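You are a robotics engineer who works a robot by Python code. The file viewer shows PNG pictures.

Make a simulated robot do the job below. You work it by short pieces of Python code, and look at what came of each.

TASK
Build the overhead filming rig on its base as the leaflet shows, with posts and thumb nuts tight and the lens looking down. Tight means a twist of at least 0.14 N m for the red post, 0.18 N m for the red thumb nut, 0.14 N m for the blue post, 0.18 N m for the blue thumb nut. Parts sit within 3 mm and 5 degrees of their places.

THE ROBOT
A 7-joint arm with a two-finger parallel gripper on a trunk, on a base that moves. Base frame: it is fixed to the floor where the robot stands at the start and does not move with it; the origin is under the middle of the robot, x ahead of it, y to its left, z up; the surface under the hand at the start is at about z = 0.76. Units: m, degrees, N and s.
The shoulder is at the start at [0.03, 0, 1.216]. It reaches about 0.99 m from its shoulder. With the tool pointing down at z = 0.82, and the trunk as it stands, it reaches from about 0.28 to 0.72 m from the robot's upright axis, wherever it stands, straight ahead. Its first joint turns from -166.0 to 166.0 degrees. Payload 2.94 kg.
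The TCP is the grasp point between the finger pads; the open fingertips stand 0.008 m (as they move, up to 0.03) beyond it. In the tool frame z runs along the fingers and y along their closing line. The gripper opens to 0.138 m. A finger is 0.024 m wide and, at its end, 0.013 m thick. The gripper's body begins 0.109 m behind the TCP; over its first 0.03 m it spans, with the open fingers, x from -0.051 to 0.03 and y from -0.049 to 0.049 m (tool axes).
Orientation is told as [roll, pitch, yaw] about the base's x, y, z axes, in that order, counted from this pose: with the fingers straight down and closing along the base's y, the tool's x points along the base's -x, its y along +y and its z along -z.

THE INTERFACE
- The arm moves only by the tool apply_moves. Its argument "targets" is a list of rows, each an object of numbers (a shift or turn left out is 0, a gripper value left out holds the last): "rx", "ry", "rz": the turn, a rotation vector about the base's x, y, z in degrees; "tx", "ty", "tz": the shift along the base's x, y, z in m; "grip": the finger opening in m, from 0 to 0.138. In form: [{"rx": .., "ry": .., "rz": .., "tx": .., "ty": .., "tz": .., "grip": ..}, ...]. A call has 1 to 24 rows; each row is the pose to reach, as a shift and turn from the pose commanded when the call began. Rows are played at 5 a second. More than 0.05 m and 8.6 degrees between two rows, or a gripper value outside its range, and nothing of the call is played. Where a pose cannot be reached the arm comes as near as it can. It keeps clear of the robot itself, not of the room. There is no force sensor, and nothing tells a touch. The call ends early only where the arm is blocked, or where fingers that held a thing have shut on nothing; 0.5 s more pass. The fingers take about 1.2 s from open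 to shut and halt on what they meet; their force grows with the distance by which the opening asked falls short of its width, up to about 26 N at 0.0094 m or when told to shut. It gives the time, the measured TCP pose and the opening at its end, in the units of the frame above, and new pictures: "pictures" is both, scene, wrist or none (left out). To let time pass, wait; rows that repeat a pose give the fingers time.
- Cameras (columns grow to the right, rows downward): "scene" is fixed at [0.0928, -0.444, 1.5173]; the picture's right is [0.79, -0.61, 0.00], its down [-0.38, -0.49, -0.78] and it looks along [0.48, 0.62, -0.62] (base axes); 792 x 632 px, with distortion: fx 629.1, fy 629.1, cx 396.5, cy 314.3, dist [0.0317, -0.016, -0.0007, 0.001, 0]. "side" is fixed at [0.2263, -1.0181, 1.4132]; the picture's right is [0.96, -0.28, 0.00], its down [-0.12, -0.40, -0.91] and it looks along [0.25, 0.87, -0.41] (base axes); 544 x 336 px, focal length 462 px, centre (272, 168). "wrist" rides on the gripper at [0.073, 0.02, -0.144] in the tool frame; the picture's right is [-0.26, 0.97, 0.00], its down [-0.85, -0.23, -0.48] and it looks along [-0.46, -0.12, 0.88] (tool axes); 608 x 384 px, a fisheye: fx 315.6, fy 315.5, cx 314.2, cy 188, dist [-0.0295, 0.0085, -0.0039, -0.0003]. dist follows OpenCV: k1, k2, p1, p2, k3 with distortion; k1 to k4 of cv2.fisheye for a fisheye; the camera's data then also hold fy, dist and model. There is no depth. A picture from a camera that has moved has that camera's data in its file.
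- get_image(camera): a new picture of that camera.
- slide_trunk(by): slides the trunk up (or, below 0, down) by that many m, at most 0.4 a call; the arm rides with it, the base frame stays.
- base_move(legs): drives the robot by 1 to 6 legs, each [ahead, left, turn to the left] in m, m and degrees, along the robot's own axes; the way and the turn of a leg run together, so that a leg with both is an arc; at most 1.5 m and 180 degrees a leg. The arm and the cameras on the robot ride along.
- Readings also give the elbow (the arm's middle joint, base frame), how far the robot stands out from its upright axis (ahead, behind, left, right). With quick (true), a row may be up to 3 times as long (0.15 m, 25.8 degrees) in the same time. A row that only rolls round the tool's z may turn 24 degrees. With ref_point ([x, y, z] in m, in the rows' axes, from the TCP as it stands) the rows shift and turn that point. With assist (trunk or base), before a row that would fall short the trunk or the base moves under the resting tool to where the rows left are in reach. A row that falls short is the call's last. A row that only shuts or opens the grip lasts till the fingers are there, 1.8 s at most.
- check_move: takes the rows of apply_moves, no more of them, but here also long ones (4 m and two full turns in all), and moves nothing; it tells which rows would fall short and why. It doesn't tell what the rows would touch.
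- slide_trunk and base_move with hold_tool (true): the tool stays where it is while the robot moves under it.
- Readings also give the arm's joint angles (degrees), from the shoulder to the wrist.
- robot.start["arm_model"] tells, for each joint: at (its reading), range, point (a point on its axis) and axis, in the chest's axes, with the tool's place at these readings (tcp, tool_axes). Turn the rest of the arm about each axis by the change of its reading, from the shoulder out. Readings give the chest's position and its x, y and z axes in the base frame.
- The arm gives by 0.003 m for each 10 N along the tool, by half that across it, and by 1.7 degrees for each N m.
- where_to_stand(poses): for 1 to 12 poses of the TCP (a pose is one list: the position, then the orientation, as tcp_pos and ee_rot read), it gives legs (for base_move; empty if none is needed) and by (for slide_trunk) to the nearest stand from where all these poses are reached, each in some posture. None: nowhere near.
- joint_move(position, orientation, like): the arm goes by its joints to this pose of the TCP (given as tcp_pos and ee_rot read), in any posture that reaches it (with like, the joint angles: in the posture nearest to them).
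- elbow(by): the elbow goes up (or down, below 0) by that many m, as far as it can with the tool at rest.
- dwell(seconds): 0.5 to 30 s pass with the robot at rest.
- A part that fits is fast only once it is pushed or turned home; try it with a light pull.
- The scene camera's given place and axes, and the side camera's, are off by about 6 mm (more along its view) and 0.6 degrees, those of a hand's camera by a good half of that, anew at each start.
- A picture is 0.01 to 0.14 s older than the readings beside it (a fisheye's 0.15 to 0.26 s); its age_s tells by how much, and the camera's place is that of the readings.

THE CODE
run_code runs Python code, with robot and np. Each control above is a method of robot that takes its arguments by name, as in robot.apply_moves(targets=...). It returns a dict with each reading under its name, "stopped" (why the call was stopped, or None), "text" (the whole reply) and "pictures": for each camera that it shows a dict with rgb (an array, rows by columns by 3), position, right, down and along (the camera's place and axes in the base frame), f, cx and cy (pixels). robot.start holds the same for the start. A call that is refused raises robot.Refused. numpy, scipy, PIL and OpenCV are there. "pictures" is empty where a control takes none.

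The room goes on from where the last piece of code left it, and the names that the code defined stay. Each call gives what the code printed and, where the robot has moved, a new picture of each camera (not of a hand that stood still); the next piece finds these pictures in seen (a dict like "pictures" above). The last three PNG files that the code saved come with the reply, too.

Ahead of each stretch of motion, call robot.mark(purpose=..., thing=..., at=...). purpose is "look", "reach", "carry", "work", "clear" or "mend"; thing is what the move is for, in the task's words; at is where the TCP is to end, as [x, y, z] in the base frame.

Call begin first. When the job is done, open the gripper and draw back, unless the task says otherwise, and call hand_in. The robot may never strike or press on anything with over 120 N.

Request:
begin()

```text
The code runs in /workdir/runs/start0.
time: 0.0
tcp_pos: [0.431, -0.024, 1.1396]
ee_rot: [0.0, -0.1, -0.1]
opening: 0.1378
joint angles: [21.2, 9.0, 19.4, 113.4, -3.5, 58.2, -0.2]
elbow: [0.1133, -0.0217, 1.5689]
trunk travel left (down, up): [-0.436, 0.017]
robot x, y, heading: [-0.0012, 0.0036, 0.2]
stands out: [0.483, 0.283, 0.283, 0.283]
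chest position: [0.0001, -0.0005, 1.2158]
chest axes: [[1.0, 0.0, 0.0], [0.0, 1.0, 0.0], [0.0, 0.0, 1.0]]
at 0 s; pictures: scene, wrist, side
```

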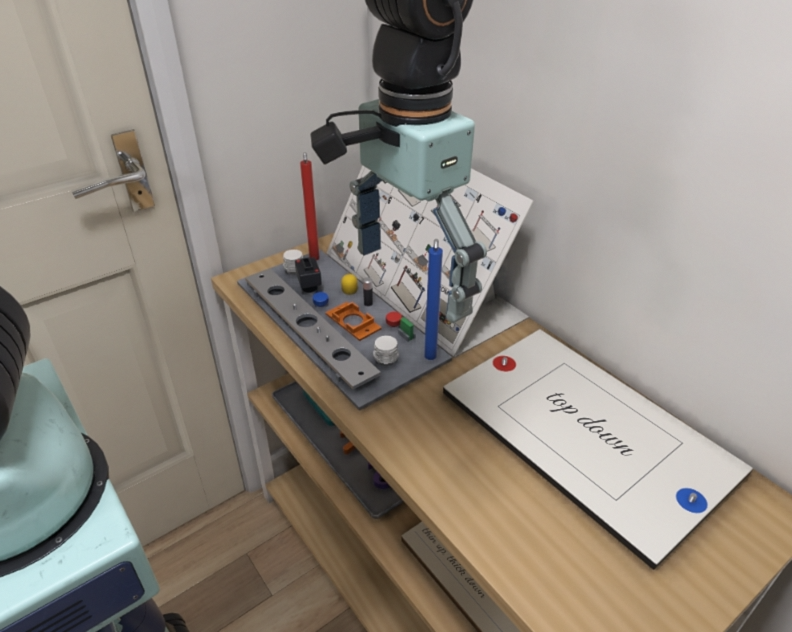

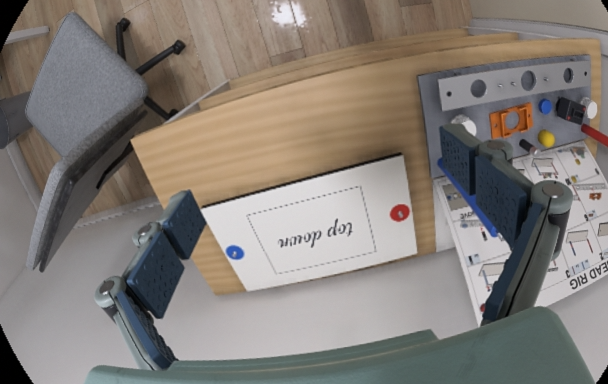

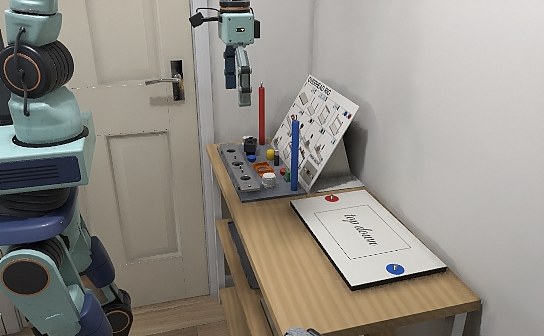

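```python
import cv2, numpy as np
from PIL import Image
S=robot.start
print(S.keys())
print(S['text'])
for k,p in S['pictures'].items():
    print(k,{a:(b if a!='rgb' else b.shape) for a,b in p.items()})
print(S['arm_model'])
def crop(p,box,sc,name):
    im=p['rgb'] if isinstance(p,dict) else p
    x0,y0,x1,y1=box
    c=cv2.resize(im[y0:y1,x0:x1],None,fx=sc,fy=sc,interpolation=cv2.INTER_CUBIC)
    Image.fromarray(c).save(name)
crop(S['pictures']['scene'],(220,130,560,420),4,'a.png')
crop(S['pictures']['wrist'],(400,30,608,330),4,'b.png')
crop(S['pictures']['side'],(200,60,380,220),6,'c.png')
```

```text
dict_keys(['stopped', 'text', 'time', 'tcp_pos', 'ee_rot', 'opening', 'joint angles', 'elbow', 'trunk travel left (down, up)', 'robot x, y, heading', 'stands out', 'chest position', 'chest axes', 'pictures', 'arm_model'])
time: 0.0
tcp_pos: [0.431, -0.024, 1.1396]
ee_rot: [0.0, -0.1, -0.1]
opening: 0.1378
joint angles: [21.2, 9.0, 19.4, 113.4, -3.5, 58.2, -0.2]
elbow: [0.1133, -0.0217, 1.5689]
trunk travel left (down, up): [-0.436, 0.017]
robot x, y, heading: [-0.0012, 0.0036, 0.2]
stands out: [0.483, 0.283, 0.283, 0.283]
chest position: [0.0001, -0.0005, 1.2158]
chest axes: [[1.0, 0.0, 0.0], [0.0, 1.0, 0.0], [0.0, 0.0, 1.0]]
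scene {'position': array([ 0.0928, -0.444 ,  1.5173]), 'right': array([ 0.7907, -0.6122,  0.    ]), 'down': array([-0.3818, -0.4932, -0.7816]), 'along': array([ 0.4785,  0.6181, -0.6237]), 'f': 629.1, 'cx': 396.5, 'cy': 314.3, 'fy': 629.1, 'dist': array([ 0.0317, -0.016 , -0.0007,  0.001 ,  0.    ]), 'model': 'radial', 'age_s': 0.102, 'rgb': (632, 792, 3)}
wrist {'position': array([ 0.359 , -0.0063,  1.2836]), 'right': array([ 2.626e-01,  9.649e-01, -3.000e-04]), 'down': array([ 0.848 , -0.2306,  0.477 ]), 'along': array([ 0.4602, -0.1256, -0.8789]), 'f': 315.6, 'cx': 314.2, 'cy': 188.0, 'fy': 315.5, 'dist': array([-0.0295,  0.0085, -0.0039, -0.0003]), 'model': 'fisheye', 'age_s': 0.237, 'rgb': (384, 608, 3)}
side {'position': array([ 0.2263, -1.0181,  1.4132]), 'right': array([ 0.9609, -0.277 ,  0.    ]), 'down': array([-0.115 , -0.3988, -0.9098]), 'along': array([ 0.252 ,  0.8742, -0.415 ]), 'f': 461.6, 'cx': 272.0, 'cy': 168.0, 'age_s': 0.126, 'rgb': (336, 544, 3)}
{'at': [21.21, 9.01, 19.41, 113.36, -3.52, 58.18, -0.16], 'range': [[-164.0, 164.0], [-84.0, 118.0], [-147.0, 147.0], [2.0, 147.0], [-164.0, 164.0], [-115.0, 115.0], [-172.0, 172.0]], 'point': [[0.03, 0.0, -0.14], [0.03, 0.0, 0.0], [0.0458, -0.0061, 0.1067], [0.1164, -0.0213, 0.3505], [0.2296, -0.0237, 0.3205], [0.4318, -0.0243, 0.195], [0.4318, -0.0243, 0.125]], 'axis': [[0.0, 0.0, -1.0], [0.3617, 0.9323, 0.0], [0.1461, -0.0567, 0.9876], [0.0351, 0.998, 0.0521], [0.8497, -0.0024, -0.5272], [0.0028, 1.0, -0.0001], [0.0001, -0.0001, -1.0]], 'slides': [False, False, False, False, False, False, False], 'tcp': [0.4318, -0.0244, -0.077], 'tool_axes': [[-1.0, -0.0001, -0.0001], [-0.0001, 1.0, -0.0001], [0.0001, -0.0001, -1.0]]}
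at 0 s; pictures: a.png, b.png, c.png
```

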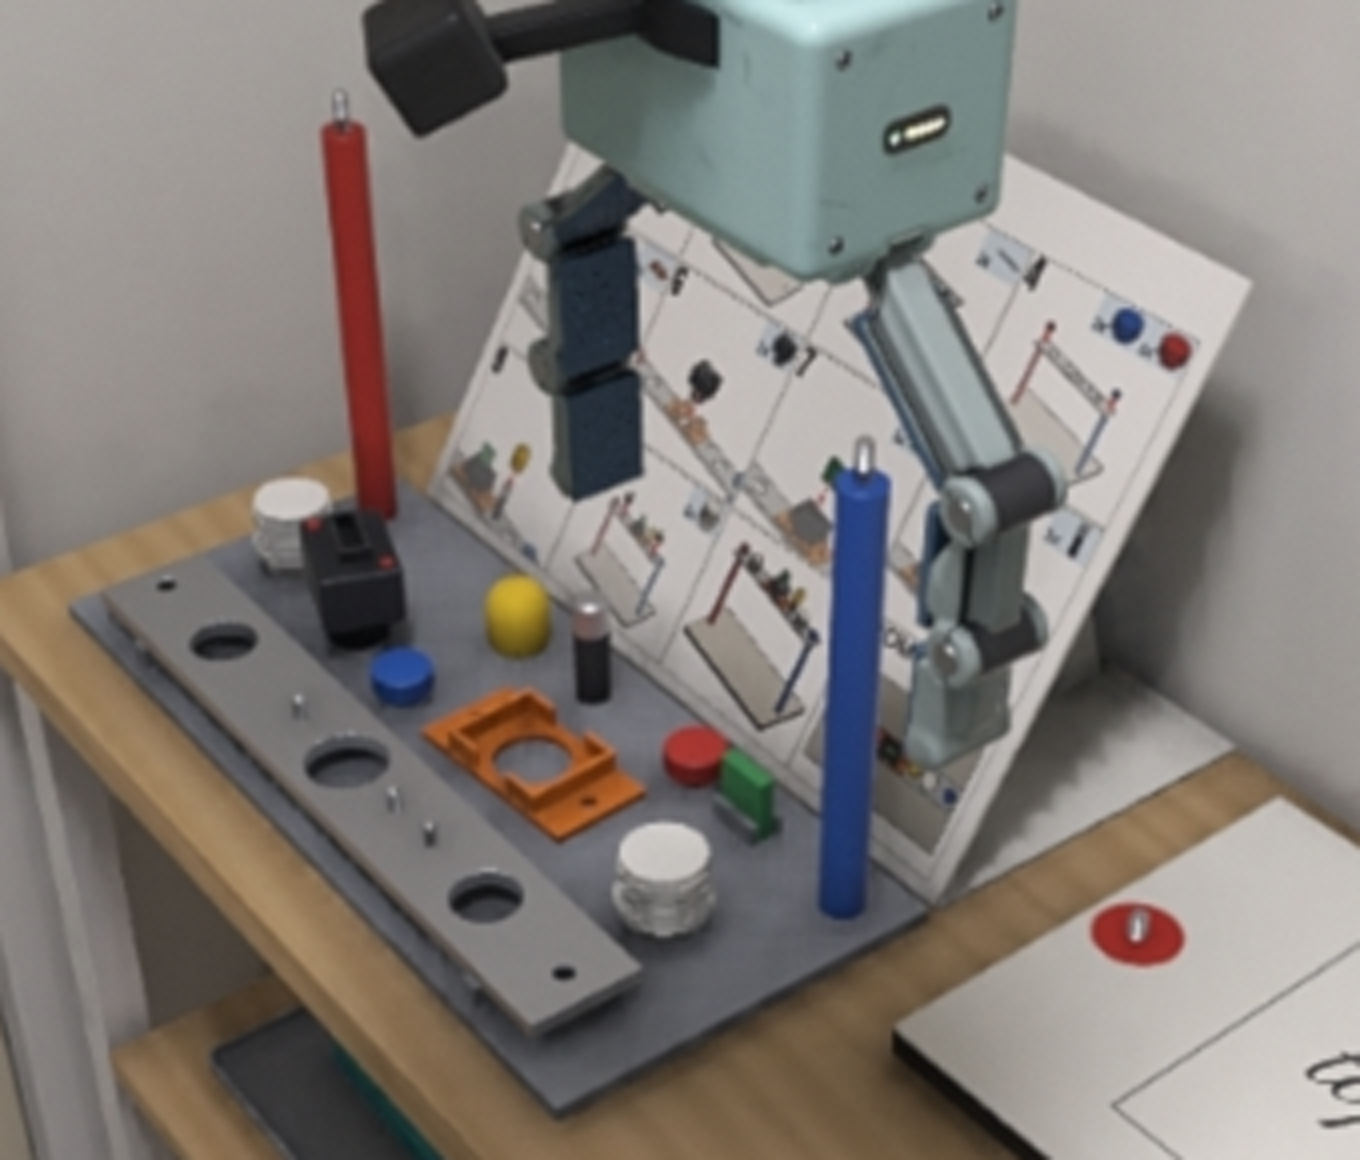

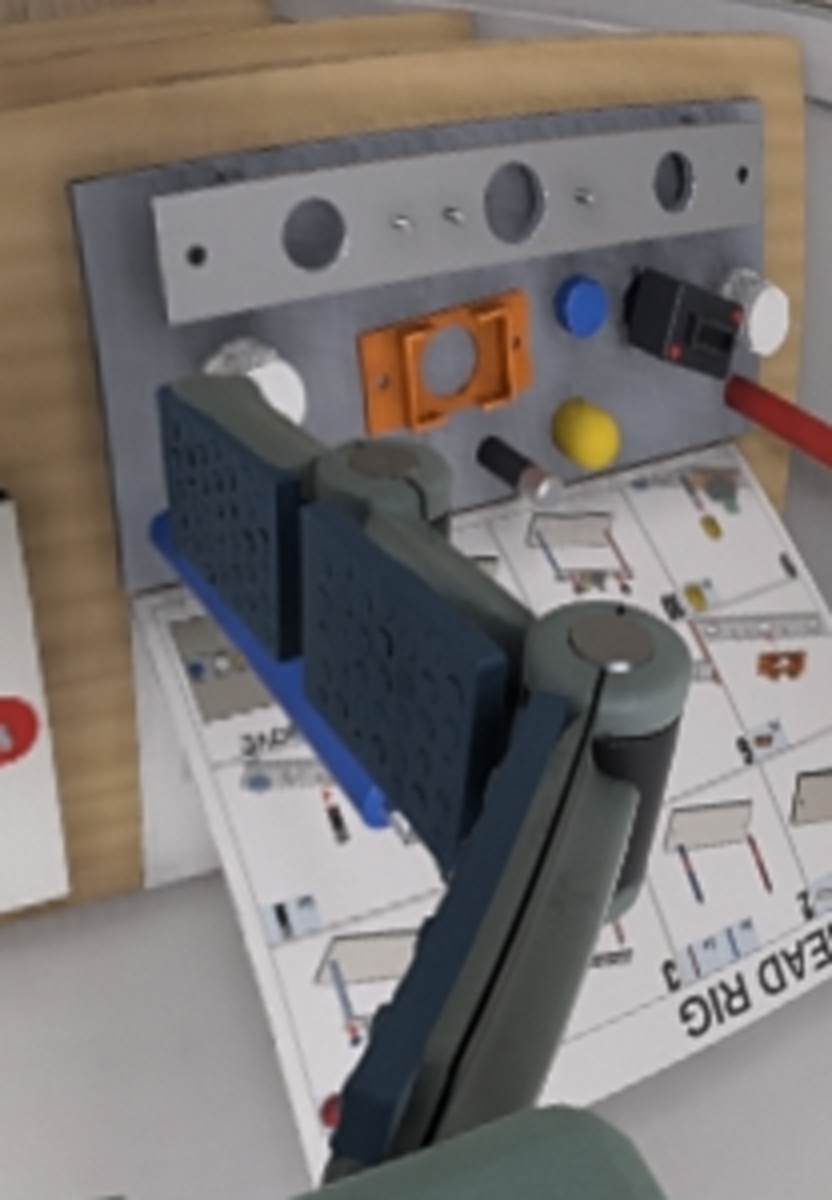

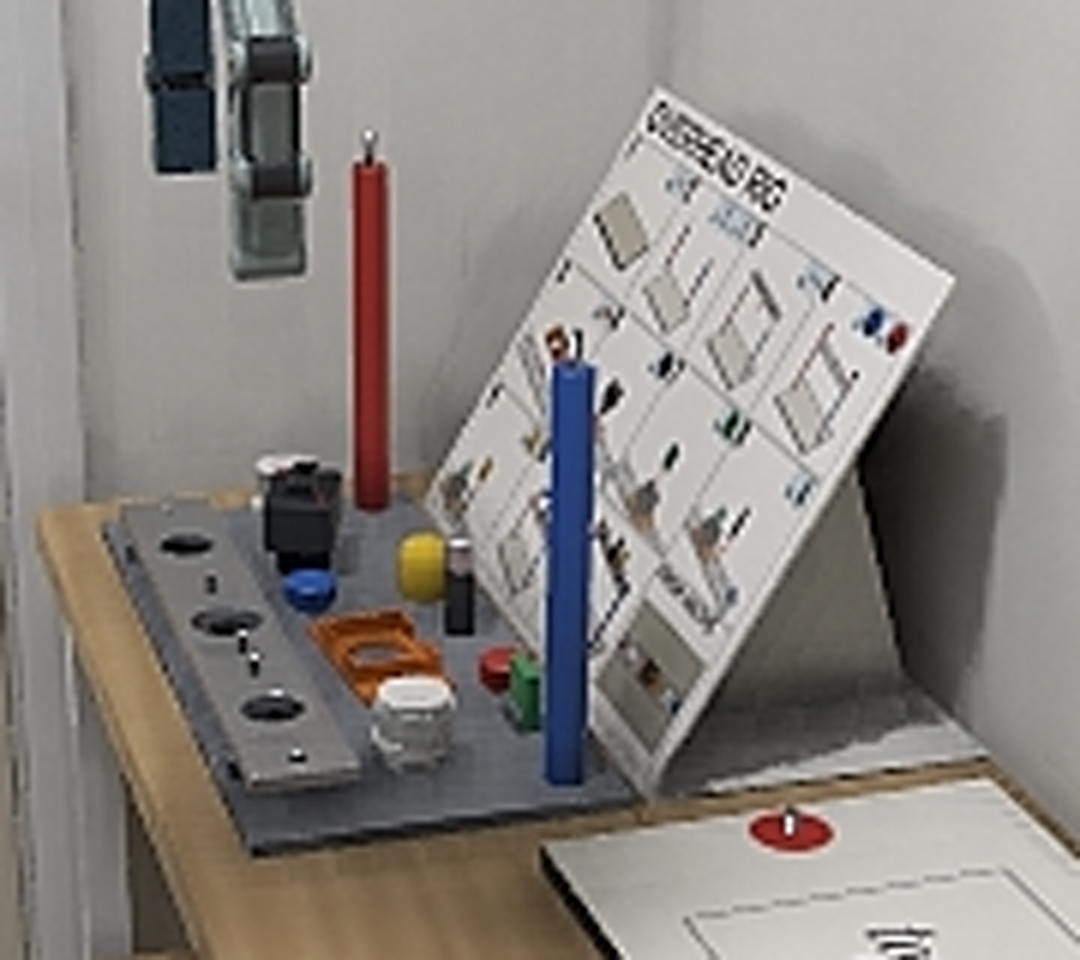

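```python
from scipy.spatial.transform import Rotation as Rot
from scipy.optimize import least_squares
np.set_printoptions(precision=4,suppress=True,linewidth=150)
def camR(p):
    R=np.stack([p['right'],p['down'],p['along']],1).astype(float)
    u,_,vt=np.linalg.svd(R); return u@vt
def Kof(p): return np.array([[p['f'],0,p['cx']],[0,p.get('fy',p['f']),p['cy']],[0,0,1.]])
def proj(p,X):
    X=np.atleast_2d(np.array(X,float)); Xc=(X-p['position'])@camR(p)
    if p.get('model')=='fisheye':
        r=np.hypot(Xc[:,0],Xc[:,1]); th=np.arctan2(r,Xc[:,2]); k=p['dist']
        td=th*(1+k[0]*th**2+k[1]*th**4+k[2]*th**6+k[3]*th**8)
        s=td/np.maximum(r,1e-12)
        return np.stack([p['f']*Xc[:,0]*s+p['cx'],p['fy']*Xc[:,1]*s+p['cy']],1)
    d=np.array(p.get('dist',np.zeros(5)),float)
    uv,_=cv2.projectPoints(Xc,np.zeros(3),np.zeros(3),Kof(p),d)
    return uv.reshape(-1,2)
def ray(p,uv):
    uv=np.array(uv,float).reshape(-1,1,2)
    if p.get('model')=='fisheye':
        x=(uv[:,0,0]-p['cx'])/p['f']; y=(uv[:,0,1]-p['cy'])/p['fy']; td=np.hypot(x,y); th=td.copy(); k=p['dist']
        for _ in range(20): th=td/(1+k[0]*th**2+k[1]*th**4+k[2]*th**6+k[3]*th**8)
        s=np.sin(th)/np.maximum(td,1e-12)
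        d=np.stack([x*s,y*s,np.cos(th)],1)
    else:
        n=cv2.undistortPoints(uv,Kof(p),np.array(p.get('dist',np.zeros(5)),float)).reshape(-1,2)
        d=np.c_[n,np.ones(len(n))]
    d=d@camR(p).T
    return d/np.linalg.norm(d,axis=1,keepdims=True)
def onz(p,uv,z):
    d=ray(p,uv); t=(z-p['position'][2])/d[:,2]
    return np.squeeze(p['position']+d*t[:,None])
def tri(obs):
    A=np.zeros((3,3));b=np.zeros(3)
    for p,uv in obs:
        d=ray(p,uv)[0];M=np.eye(3)-np.outer(d,d);A+=M;b+=M@p['position']
    X=np.linalg.solve(A,b)
    f=lambda X:np.concatenate([proj(p,X)[0]-uv for p,uv in obs])
    r=least_squares(f,X)
    return r.x,np.round(r.fun,1)
P0=S['pictures'];sc,wr,sd=P0['scene'],P0['wrist'],P0['side']
def cu(box,s,x,y): return np.array([box[0]+(x+.5)/s-.5,box[1]+(y+.5)/s-.5])
A=lambda x,y:cu((220,130),4,x,y);B=lambda x,y:cu((400,30),4,x,y);C=lambda x,y:cu((200,60),6,x,y)
for n,o in dict(redtop=[(sc,A(340,92)),(sd,C(369,130))],bluetop=[(sc,A(864,438)),(sd,C(575,330))],
  barhole1=[(sc,A(564,972)),(sd,C(297,756)),(wr,B(197,255))],barhole2=[(sc,A(166,584)),(sd,C(168,511)),(wr,B(742,174))],
  leafTR=[(sc,A(1252,283)),(sd,C(956,275))],leafBR=[(sc,A(935,905)),(sd,C(650,795)),(wr,B(135,600))],leafBL=[(sc,A(430,490)),(sd,C(424,497)),(wr,B(737,443))],
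  traycorner=[(sc,A(560,1105)),(sd,C(252,848)),(wr,B(70,183))],basecorner=[(sc,A(895,1030)),(sd,C(541,844)),(wr,B(10,497))],
  redstud=[(sc,A(1138,912)),(sd,C(790,808))]).items():
    print(n,*tri(o))
crop(sc,(430,310,792,580),4,'a.png')
crop(sd,(280,180,480,320),6,'b.png')
crop(wr,(180,130,440,310),5,'c.png')
```

```text
redtop [0.6369 0.5405 1.0168] [-0.2  0.3  0.4 -0.5]
bluetop [0.6382 0.1646 1.0114] [-0.3  0.5  0.7 -0.9]
barhole1 [0.503  0.1855 0.7953] [-1.2  0.8  0.3 -0.7 -0.2  1.2]
barhole2 [0.5033 0.5257 0.7994] [-0.8  1.3 -0.1 -1.3 -0.   1.3]
leafTR [0.8182 0.1372 1.0293] [-0.1  0.2  0.2 -0.3]
leafBR [0.676  0.1475 0.7644] [-0.9  0.3  0.1  0.2 -0.2  1. ]
leafBL [0.6717 0.5534 0.7754] [-1.5  0.4 -0.2 -0.2 -0.8  1.7]
traycorner [0.4685 0.1409 0.7744] [-1.3  1.6 -0.  -1.5  0.1  1.8]
basecorner [0.5999 0.0891 0.7793] [-1.4  0.5  0.5 -0.1 -0.3  1.3]
redstud [0.7188 0.0676 0.7939] [-0.3  0.4  0.6 -0.6]
at 0 s; pictures: a.png, b.png, c.png
```

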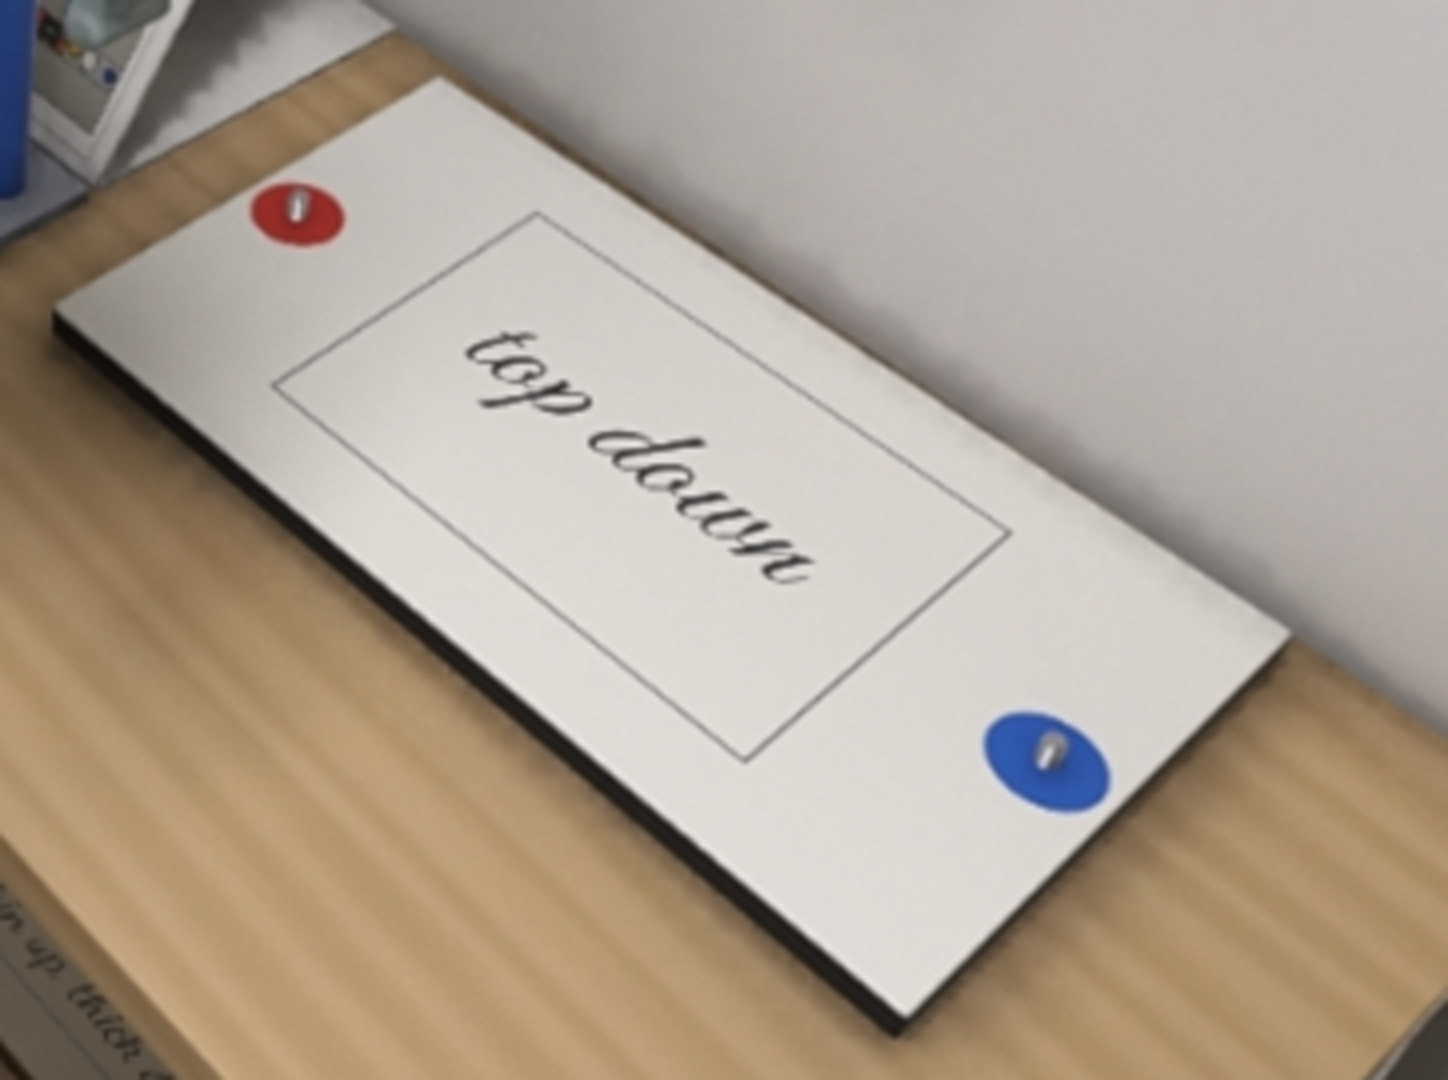

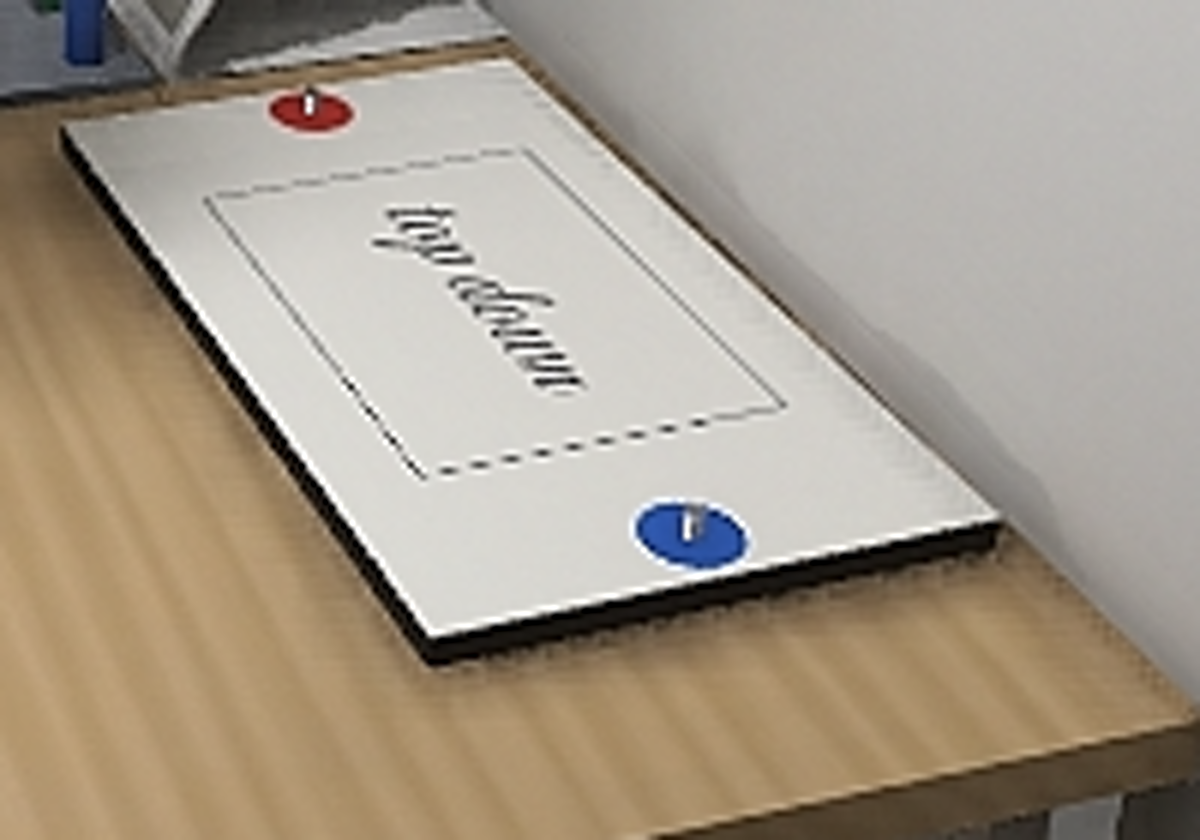

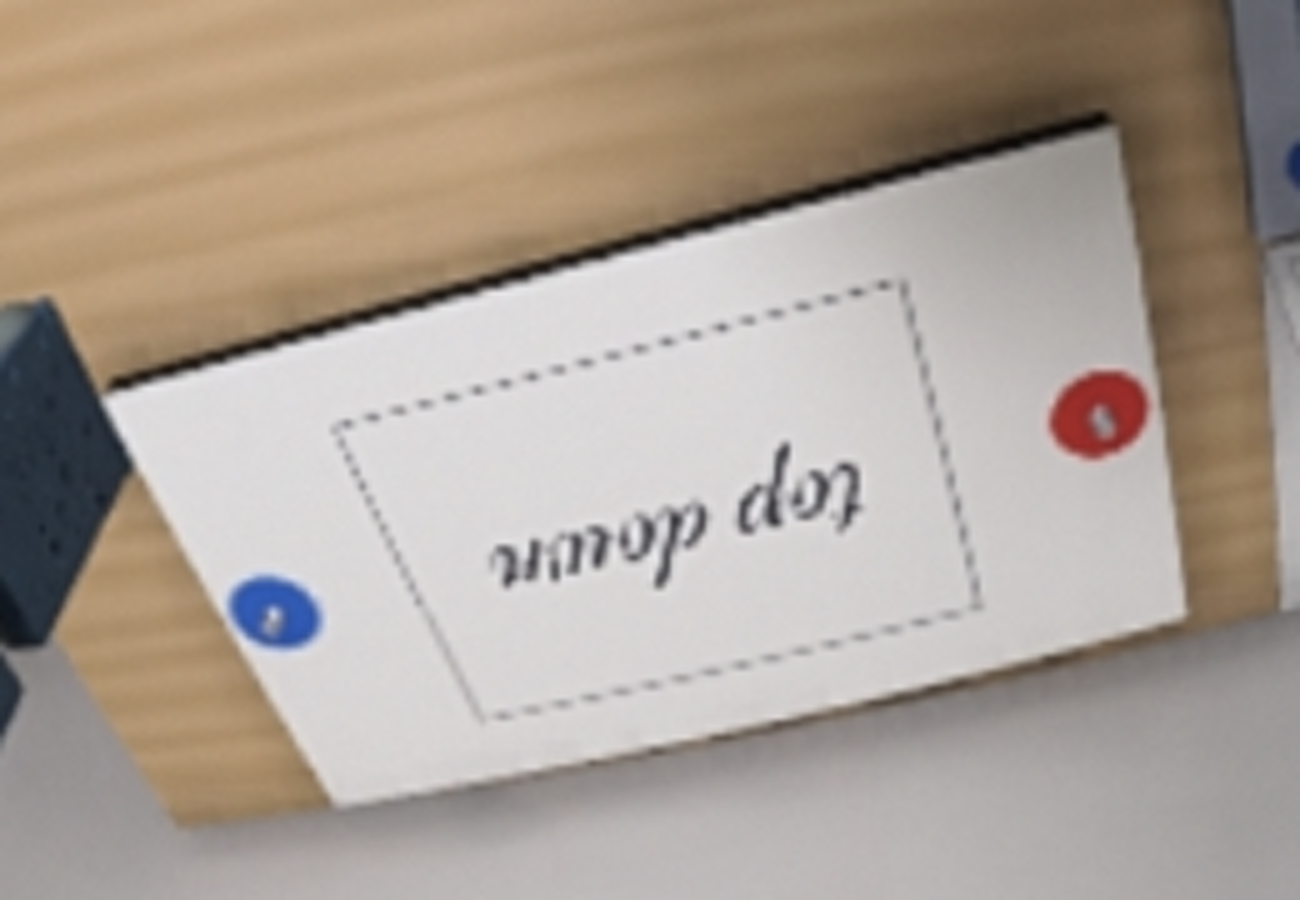

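```python
A=lambda x,y:cu((430,310),4,x,y);B=lambda x,y:cu((280,180),6,x,y);C=lambda x,y:cu((180,130),5,x,y)
for n,o in dict(red=[(sc,A(298,215)),(sd,B(312,111)),(wr,C(1098,414))],blue=[(sc,A(1047,762)),(sd,B(692,535)),(wr,C(276,611))],
  c1=[(sc,A(54,308)),(sd,B(62,126)),(wr,C(1116,124))],c2=[(sc,A(441,76)),(sd,B(512,58)),(wr,C(1187,614))],c3=[(sc,A(1293,633)),(sd,B(1001,518)),(wr,C(336,808))],c4=[(sc,A(905,1017)),(sd,B(430,639)),(wr,C(104,394))],
  r1=[(sc,A(272,385)),(sd,B(205,199)),(wr,C(902,281))],r2=[(sc,A(537,212)),(sd,B(527,149)),(wr,C(981,606))],r3=[(sc,A(1011,533)),(sd,B(786,405)),(wr,C(484,721))],r4=[(sc,A(745,762)),(sd,B(424,477)),(wr,C(333,428))]).items():
    print(n,*tri(o))
print(onz(sc,[(212,277),(520,625),(790,493),(330,233)],0.765))
print(onz(sd,[(206,143),(480,299)],0.765))
poses=[[0.637,0.54,0.98,0,0,0],[0.637,0.54,1.1,0,0,0],[0.70,-0.275,0.98,0,0,0],[0.70,-0.275,1.1,0,0,0],[0.58,0.53,0.79,0,0,0],[0.5,0.35,0.78,0,0,0],[0.72,0.07,1.0,0,0,0]]
print(robot.where_to_stand(poses=poses))
```

```text
red [0.7199 0.0674 0.7801] [-0.6  0.4  0.4 -0.2 -0.1  0.6]
blue [ 0.7261 -0.2809  0.7808] [ 0.   0.3  0.4 -0.7  0.2 -0.4]
c1 [0.6013 0.0907 0.778 ] [-1.1  0.6  0.6 -0.4 -0.2  1. ]
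c2 [0.8403 0.0957 0.777 ] [-0.8  0.4  0.4 -0.  -0.1  0.8]
c3 [ 0.8443 -0.303   0.7807] [ 0.2  0.1  0.7 -0.9  0.  -1.3]
c4 [ 0.6076 -0.3068  0.78  ] [ 0.1  0.7  0.5 -1.1  0.5 -0.3]
r1 [0.6408 0.0034 0.7805] [-0.5  0.6  0.5 -0.6  0.   0.4]
r2 [0.8036 0.0072 0.7787] [-0.3  0.4  0.3 -0.3  0.   0.3]
r3 [ 0.8066 -0.2157  0.7801] [-0.2 -0.2  0.8 -0.4 -0.4 -0.8]
r4 [ 0.6446 -0.2196  0.7815] [ 0.4  0.5  0.1 -0.9  0.5 -0.4]
[[ 0.444   0.6325  0.765 ]
 [ 0.4253 -0.252   0.765 ]
 [ 0.8596 -0.3535  0.765 ]
 [ 0.7321  0.6301  0.765 ]]
[[ 0.4405  0.6397  0.765 ]
 [ 0.8544 -0.4055  0.765 ]]
{'stopped': None, 'text': 'legs: None\nby: None', 'legs': None, 'by': None, 'pictures': {}}
at 0 s; pictures: scene, wrist, side
```

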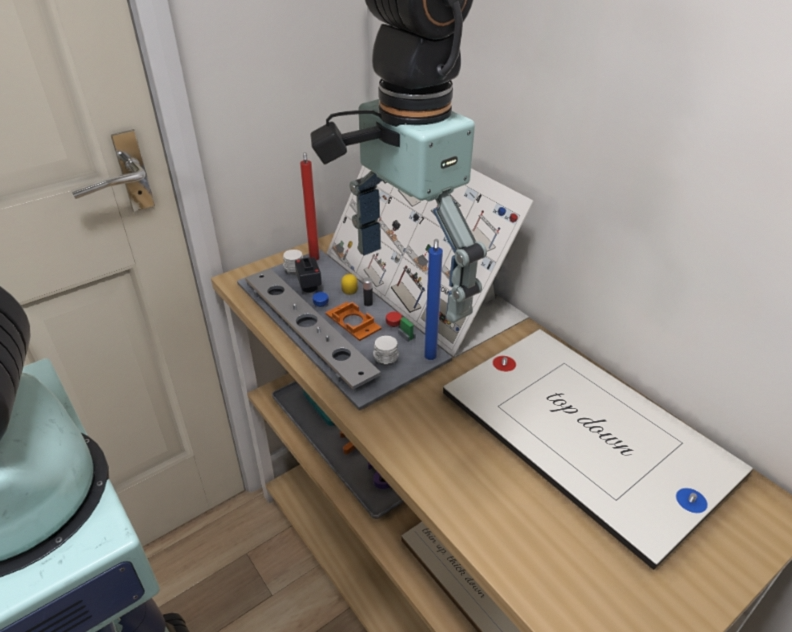

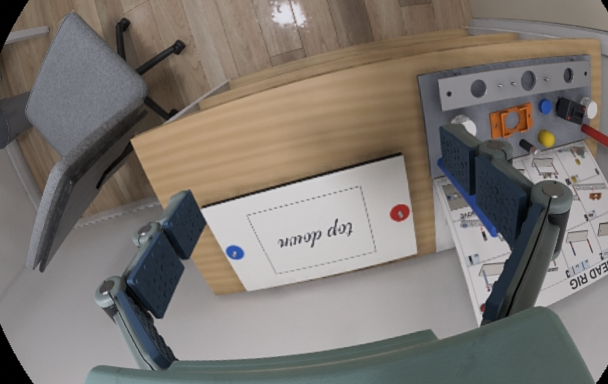

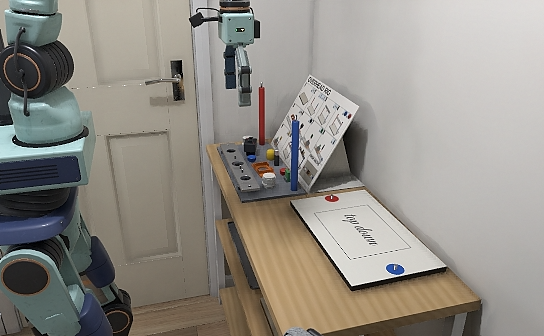

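```python
for ps in ([[0.637,0.54,0.98,0,0,0]],[[0.726,-0.281,1.0,0,0,0]],[[0.637,0.54,0.98,0,0,0],[0.726,-0.281,1.0,0,0,0]],[[0.637,0.54,0.98,0,0,0],[0.72,0.067,1.0,0,0,0]],[[0.58,0.45,0.78,0,0,0],[0.726,-0.281,1.05,0,0,0]],[[0.85,0.0,1.0,0,0,0]]):
    print(ps,robot.where_to_stand(poses=ps)['text'].replace('\n',' '))
def ortho(p,z,xr,yr,res=0.001,name=None,grid=None):
    # top view: up = +x, right = -y
    xs=np.arange(xr[1],xr[0],-res); ys=np.arange(yr[1],yr[0],-res)
    X,Y=np.meshgrid(xs,ys,indexing='ij')
    uv=proj(p,np.stack([X.ravel(),Y.ravel(),np.full(X.size,z)],1)).reshape(X.shape+(2,)).astype(np.float32)
    im=cv2.remap(p['rgb'],uv[...,0],uv[...,1],cv2.INTER_CUBIC)
    if grid:
        im=im.copy(); ov=im.copy()
        for x in np.arange(np.ceil(xr[0]/grid)*grid,xr[1],grid):
            r=int(round((xr[1]-x)/res)); cv2.line(ov,(0,r),(im.shape[1],r),(0,255,0),1); cv2.putText(im,'%.3f'%x,(2,r-2),0,0.4,(255,0,255),1);cv2.putText(ov,'%.3f'%x,(2,r-2),0,0.4,(255,0,255),1)
        for y in np.arange(np.ceil(yr[0]/grid)*grid,yr[1],grid):
            c=int(round((yr[1]-y)/res)); cv2.line(ov,(c,0),(c,im.shape[0]),(0,255,0),1); cv2.putText(im,'%.3f'%y,(c+2,12),0,0.4,(255,0,255),1);cv2.putText(ov,'%.3f'%y,(c+2,12),0,0.4,(255,0,255),1)
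        im=cv2.addWeighted(im,0.7,ov,0.3,0)
    if name: Image.fromarray(im).save(name)
    return im
ortho(wr,0.762,(0.2,0.95),(-0.6,0.8),0.001,'a.png',0.05);ortho(sc,0.762,(0.2,0.95),(-0.6,0.8),0.001,'b.png',0.05);ortho(sc,0.0,(-0.2,0.95),(-0.2,1.0),0.001,'c.png',0.1);
```

```text
[[0.637, 0.54, 0.98, 0, 0, 0]] legs: [[0.075, 0.375, 0.0]] by: 0.0
[[0.726, -0.281, 1.0, 0, 0, 0]] legs: [[0.075, -0.225, 0.0]] by: 0.0
[[0.637, 0.54, 0.98, 0, 0, 0], [0.726, -0.281, 1.0, 0, 0, 0]] legs: None by: None
[[0.637, 0.54, 0.98, 0, 0, 0], [0.72, 0.067, 1.0, 0, 0, 0]] legs: [[0.075, 0.225, 0.0]] by: 0.0
[[0.58, 0.45, 0.78, 0, 0, 0], [0.726, -0.281, 1.05, 0, 0, 0]] legs: None by: None
[[0.85, 0.0, 1.0, 0, 0, 0]] legs: None by: None
at 0 s; pictures: scene, wrist, side, a.png, b.png, c.png
```

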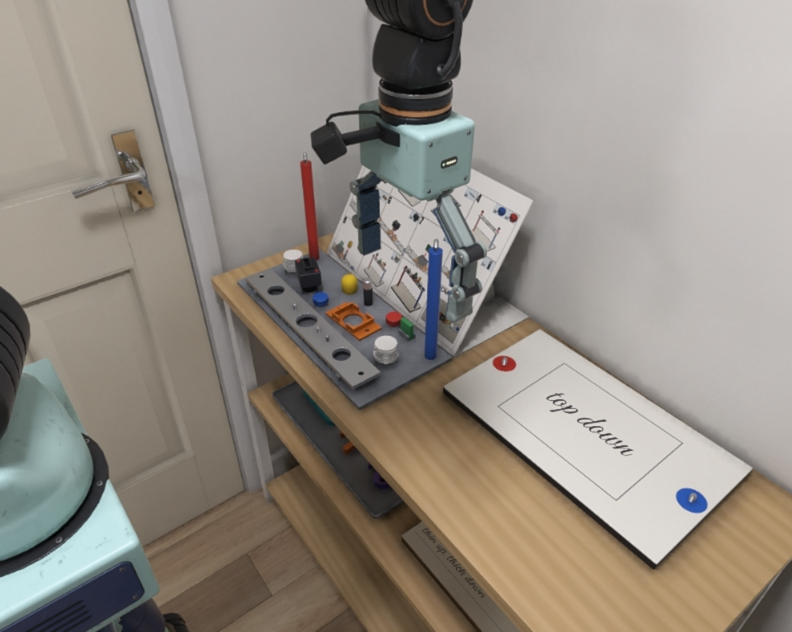

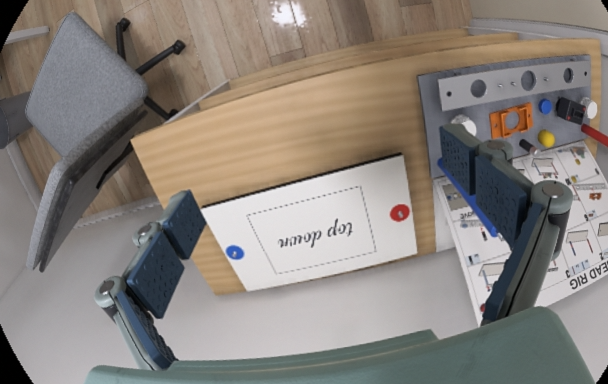

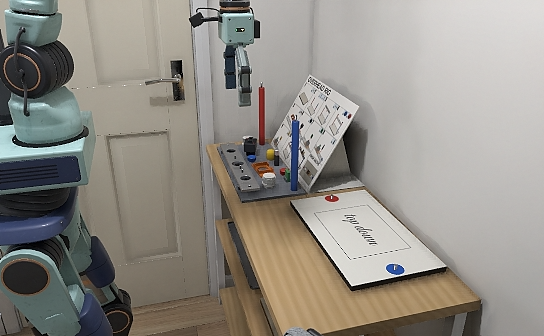

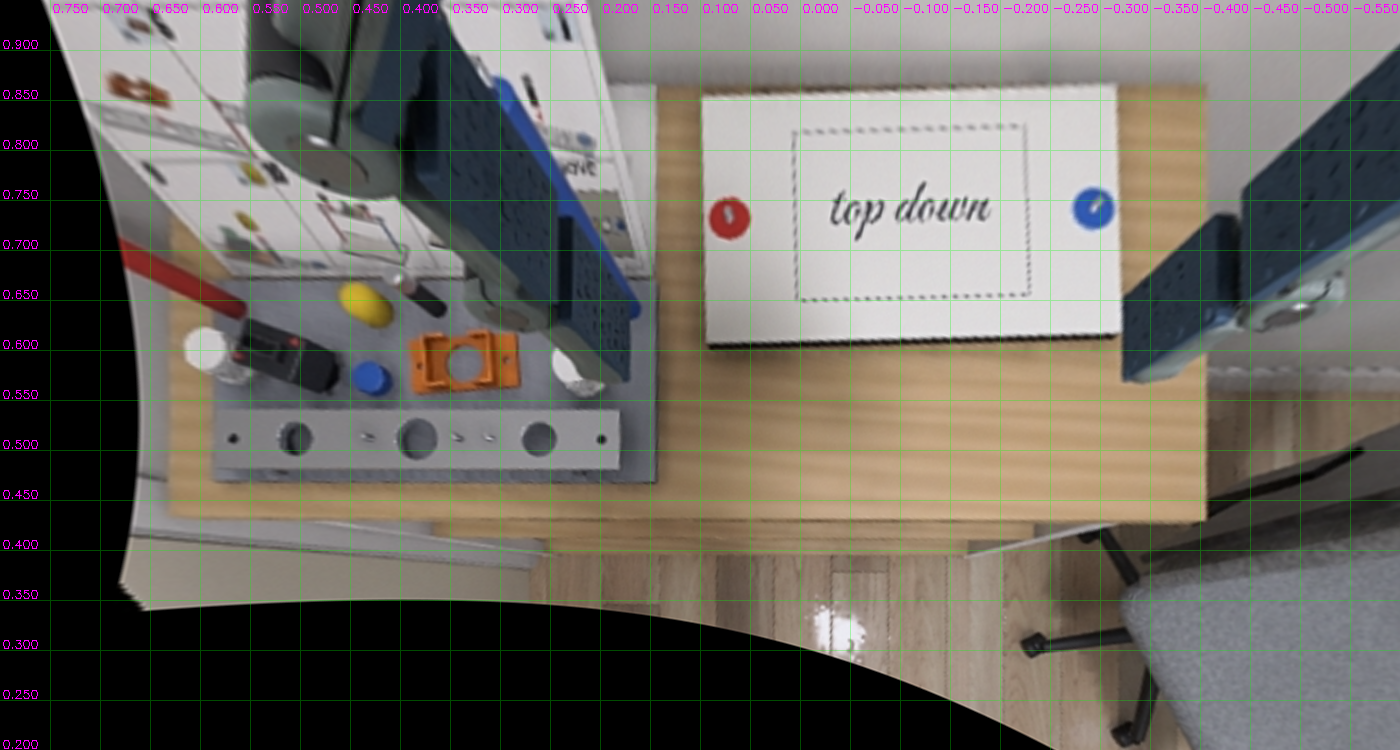

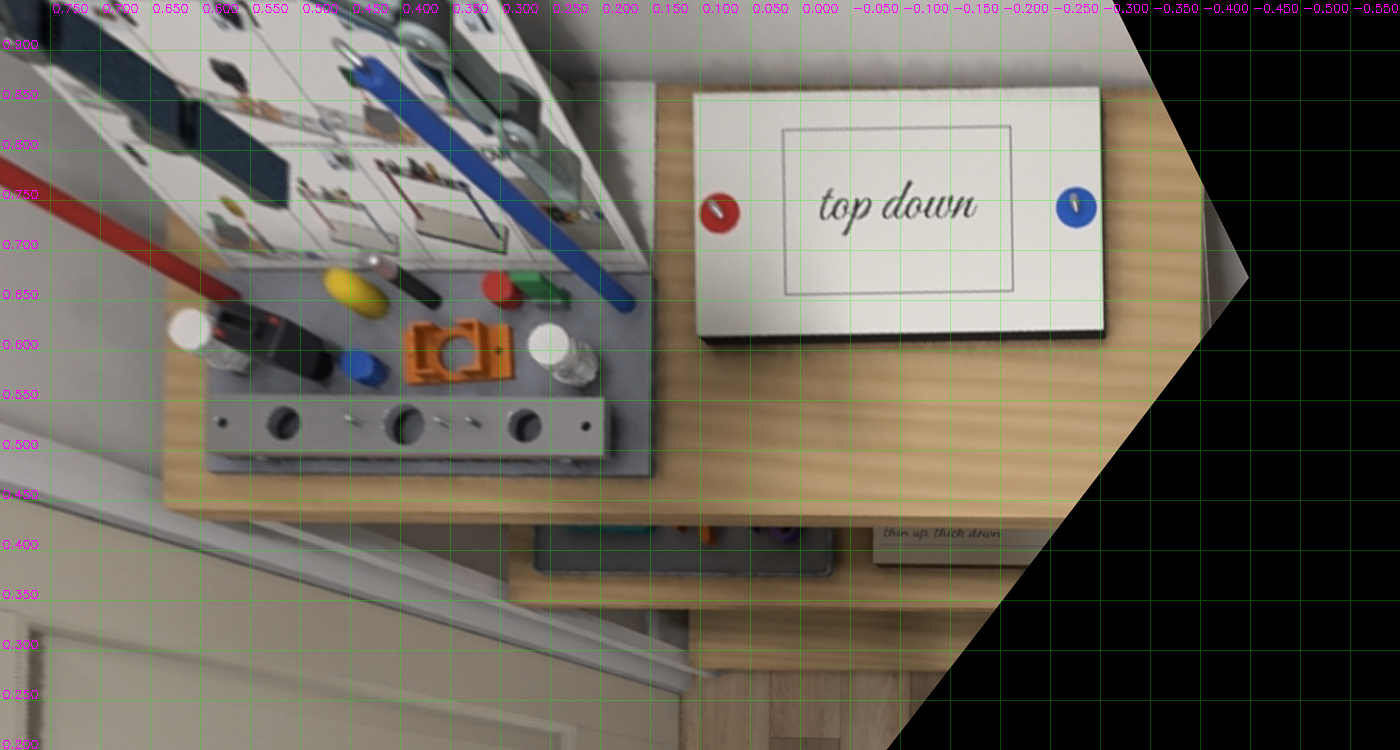

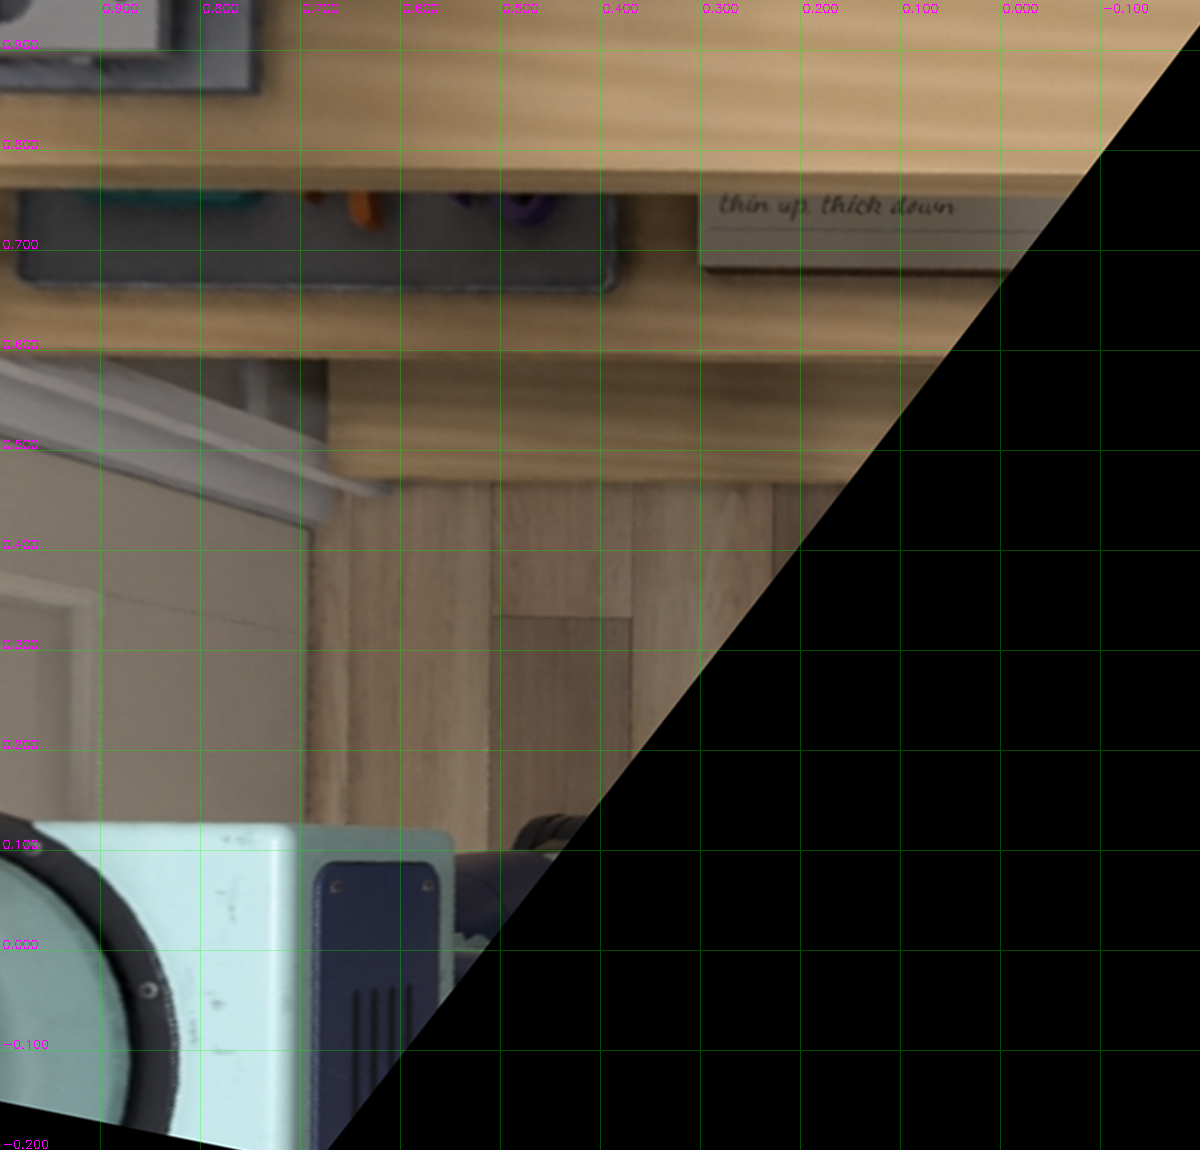

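```python
tcp0=np.array(S['tcp_pos'])
st=np.array([0.12,0.08,0])
for P in [(0.637,0.54,0.98),(0.637,0.54,1.08),(0.726,-0.281,0.98),(0.726,-0.281,1.08),(0.726,-0.30,1.12),(0.58,0.545,0.785),(0.74,-0.32,1.0),(0.5,0.1,0.78)]:
    d=np.array(P)-st-tcp0
    r=robot.check_move(targets=[dict(tx=d[0],ty=d[1],tz=d[2])])
    print(P,np.linalg.norm(np.array(P)-st+[0,0,0.272]-[0.03,0,1.216]).round(3),r['text'])
```

```text
(0.637, 0.54, 0.98) 0.671 every row is in reach
(0.637, 0.54, 1.08) 0.684 every row is in reach
(0.726, -0.281, 0.98) 0.681 every row is in reach
(0.726, -0.281, 1.08) 0.693 every row is in reach
(0.726, -0.3, 1.12) 0.712 every row is in reach
(0.58, 0.545, 0.785) 0.653 every row is in reach
(0.74, -0.32, 1.0) 0.715 every row is in reach
(0.5, 0.1, 0.78) 0.387 every row is in reach
at 0 s; pictures: scene, wrist, side
```

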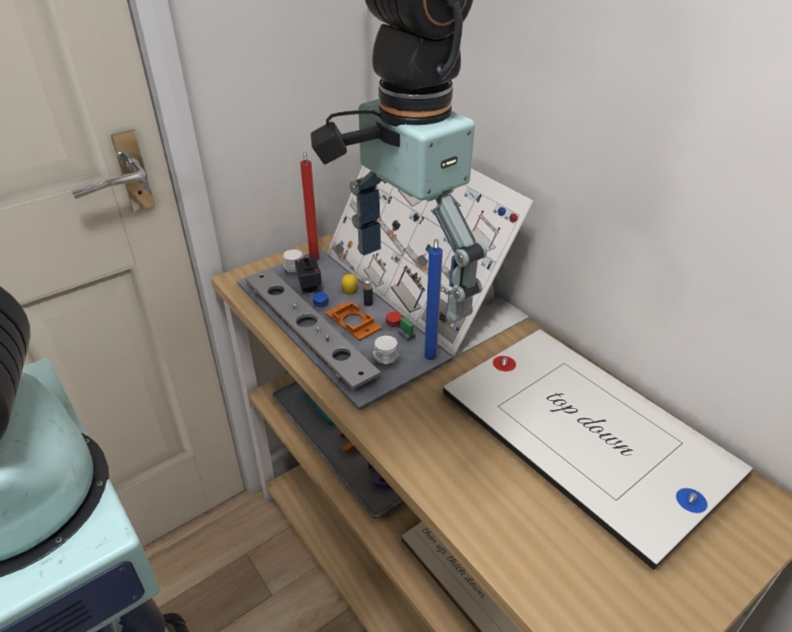

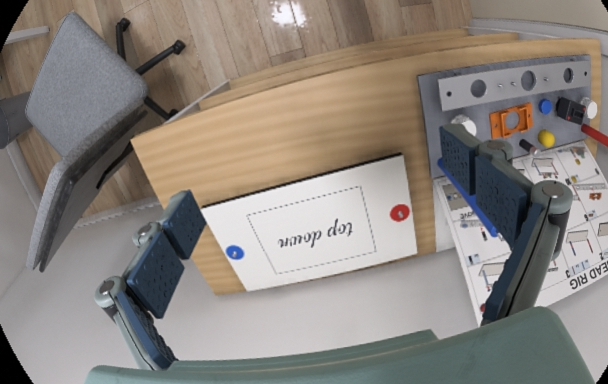

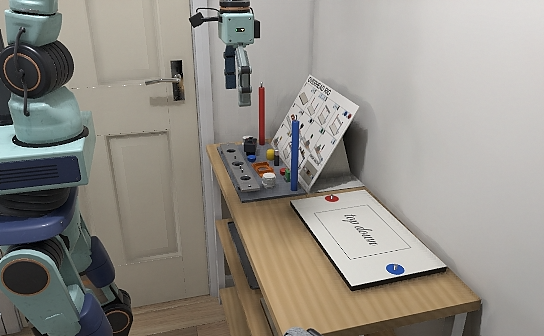

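```python
robot.mark(purpose="reach",thing="red post",at=[0.551,0.046,1.14])
r=robot.base_move(legs=[[0.12,0.07,0]])
print(r['text'])
last=r
```

```text
time: 1.6
tcp_pos: [0.5491, 0.0446, 1.1386]
ee_rot: [0.0, -0.1, -0.1]
opening: 0.1378
joint angles: [21.2, 9.0, 19.4, 113.4, -3.5, 58.2, -0.2]
elbow: [0.234, 0.0494, 1.5651]
trunk travel left (down, up): [-0.436, 0.017]
robot x, y, heading: [0.1203, 0.0692, 0.1]
stands out: [0.483, 0.283, 0.283, 0.283]
chest position: [0.1173, 0.0702, 1.2158]
chest axes: [[1.0, 0.0, -0.0003], [0.0, 1.0, -0.0002], [0.0003, 0.0002, 1.0]]
at 2 s; pictures: scene, wrist, side
```

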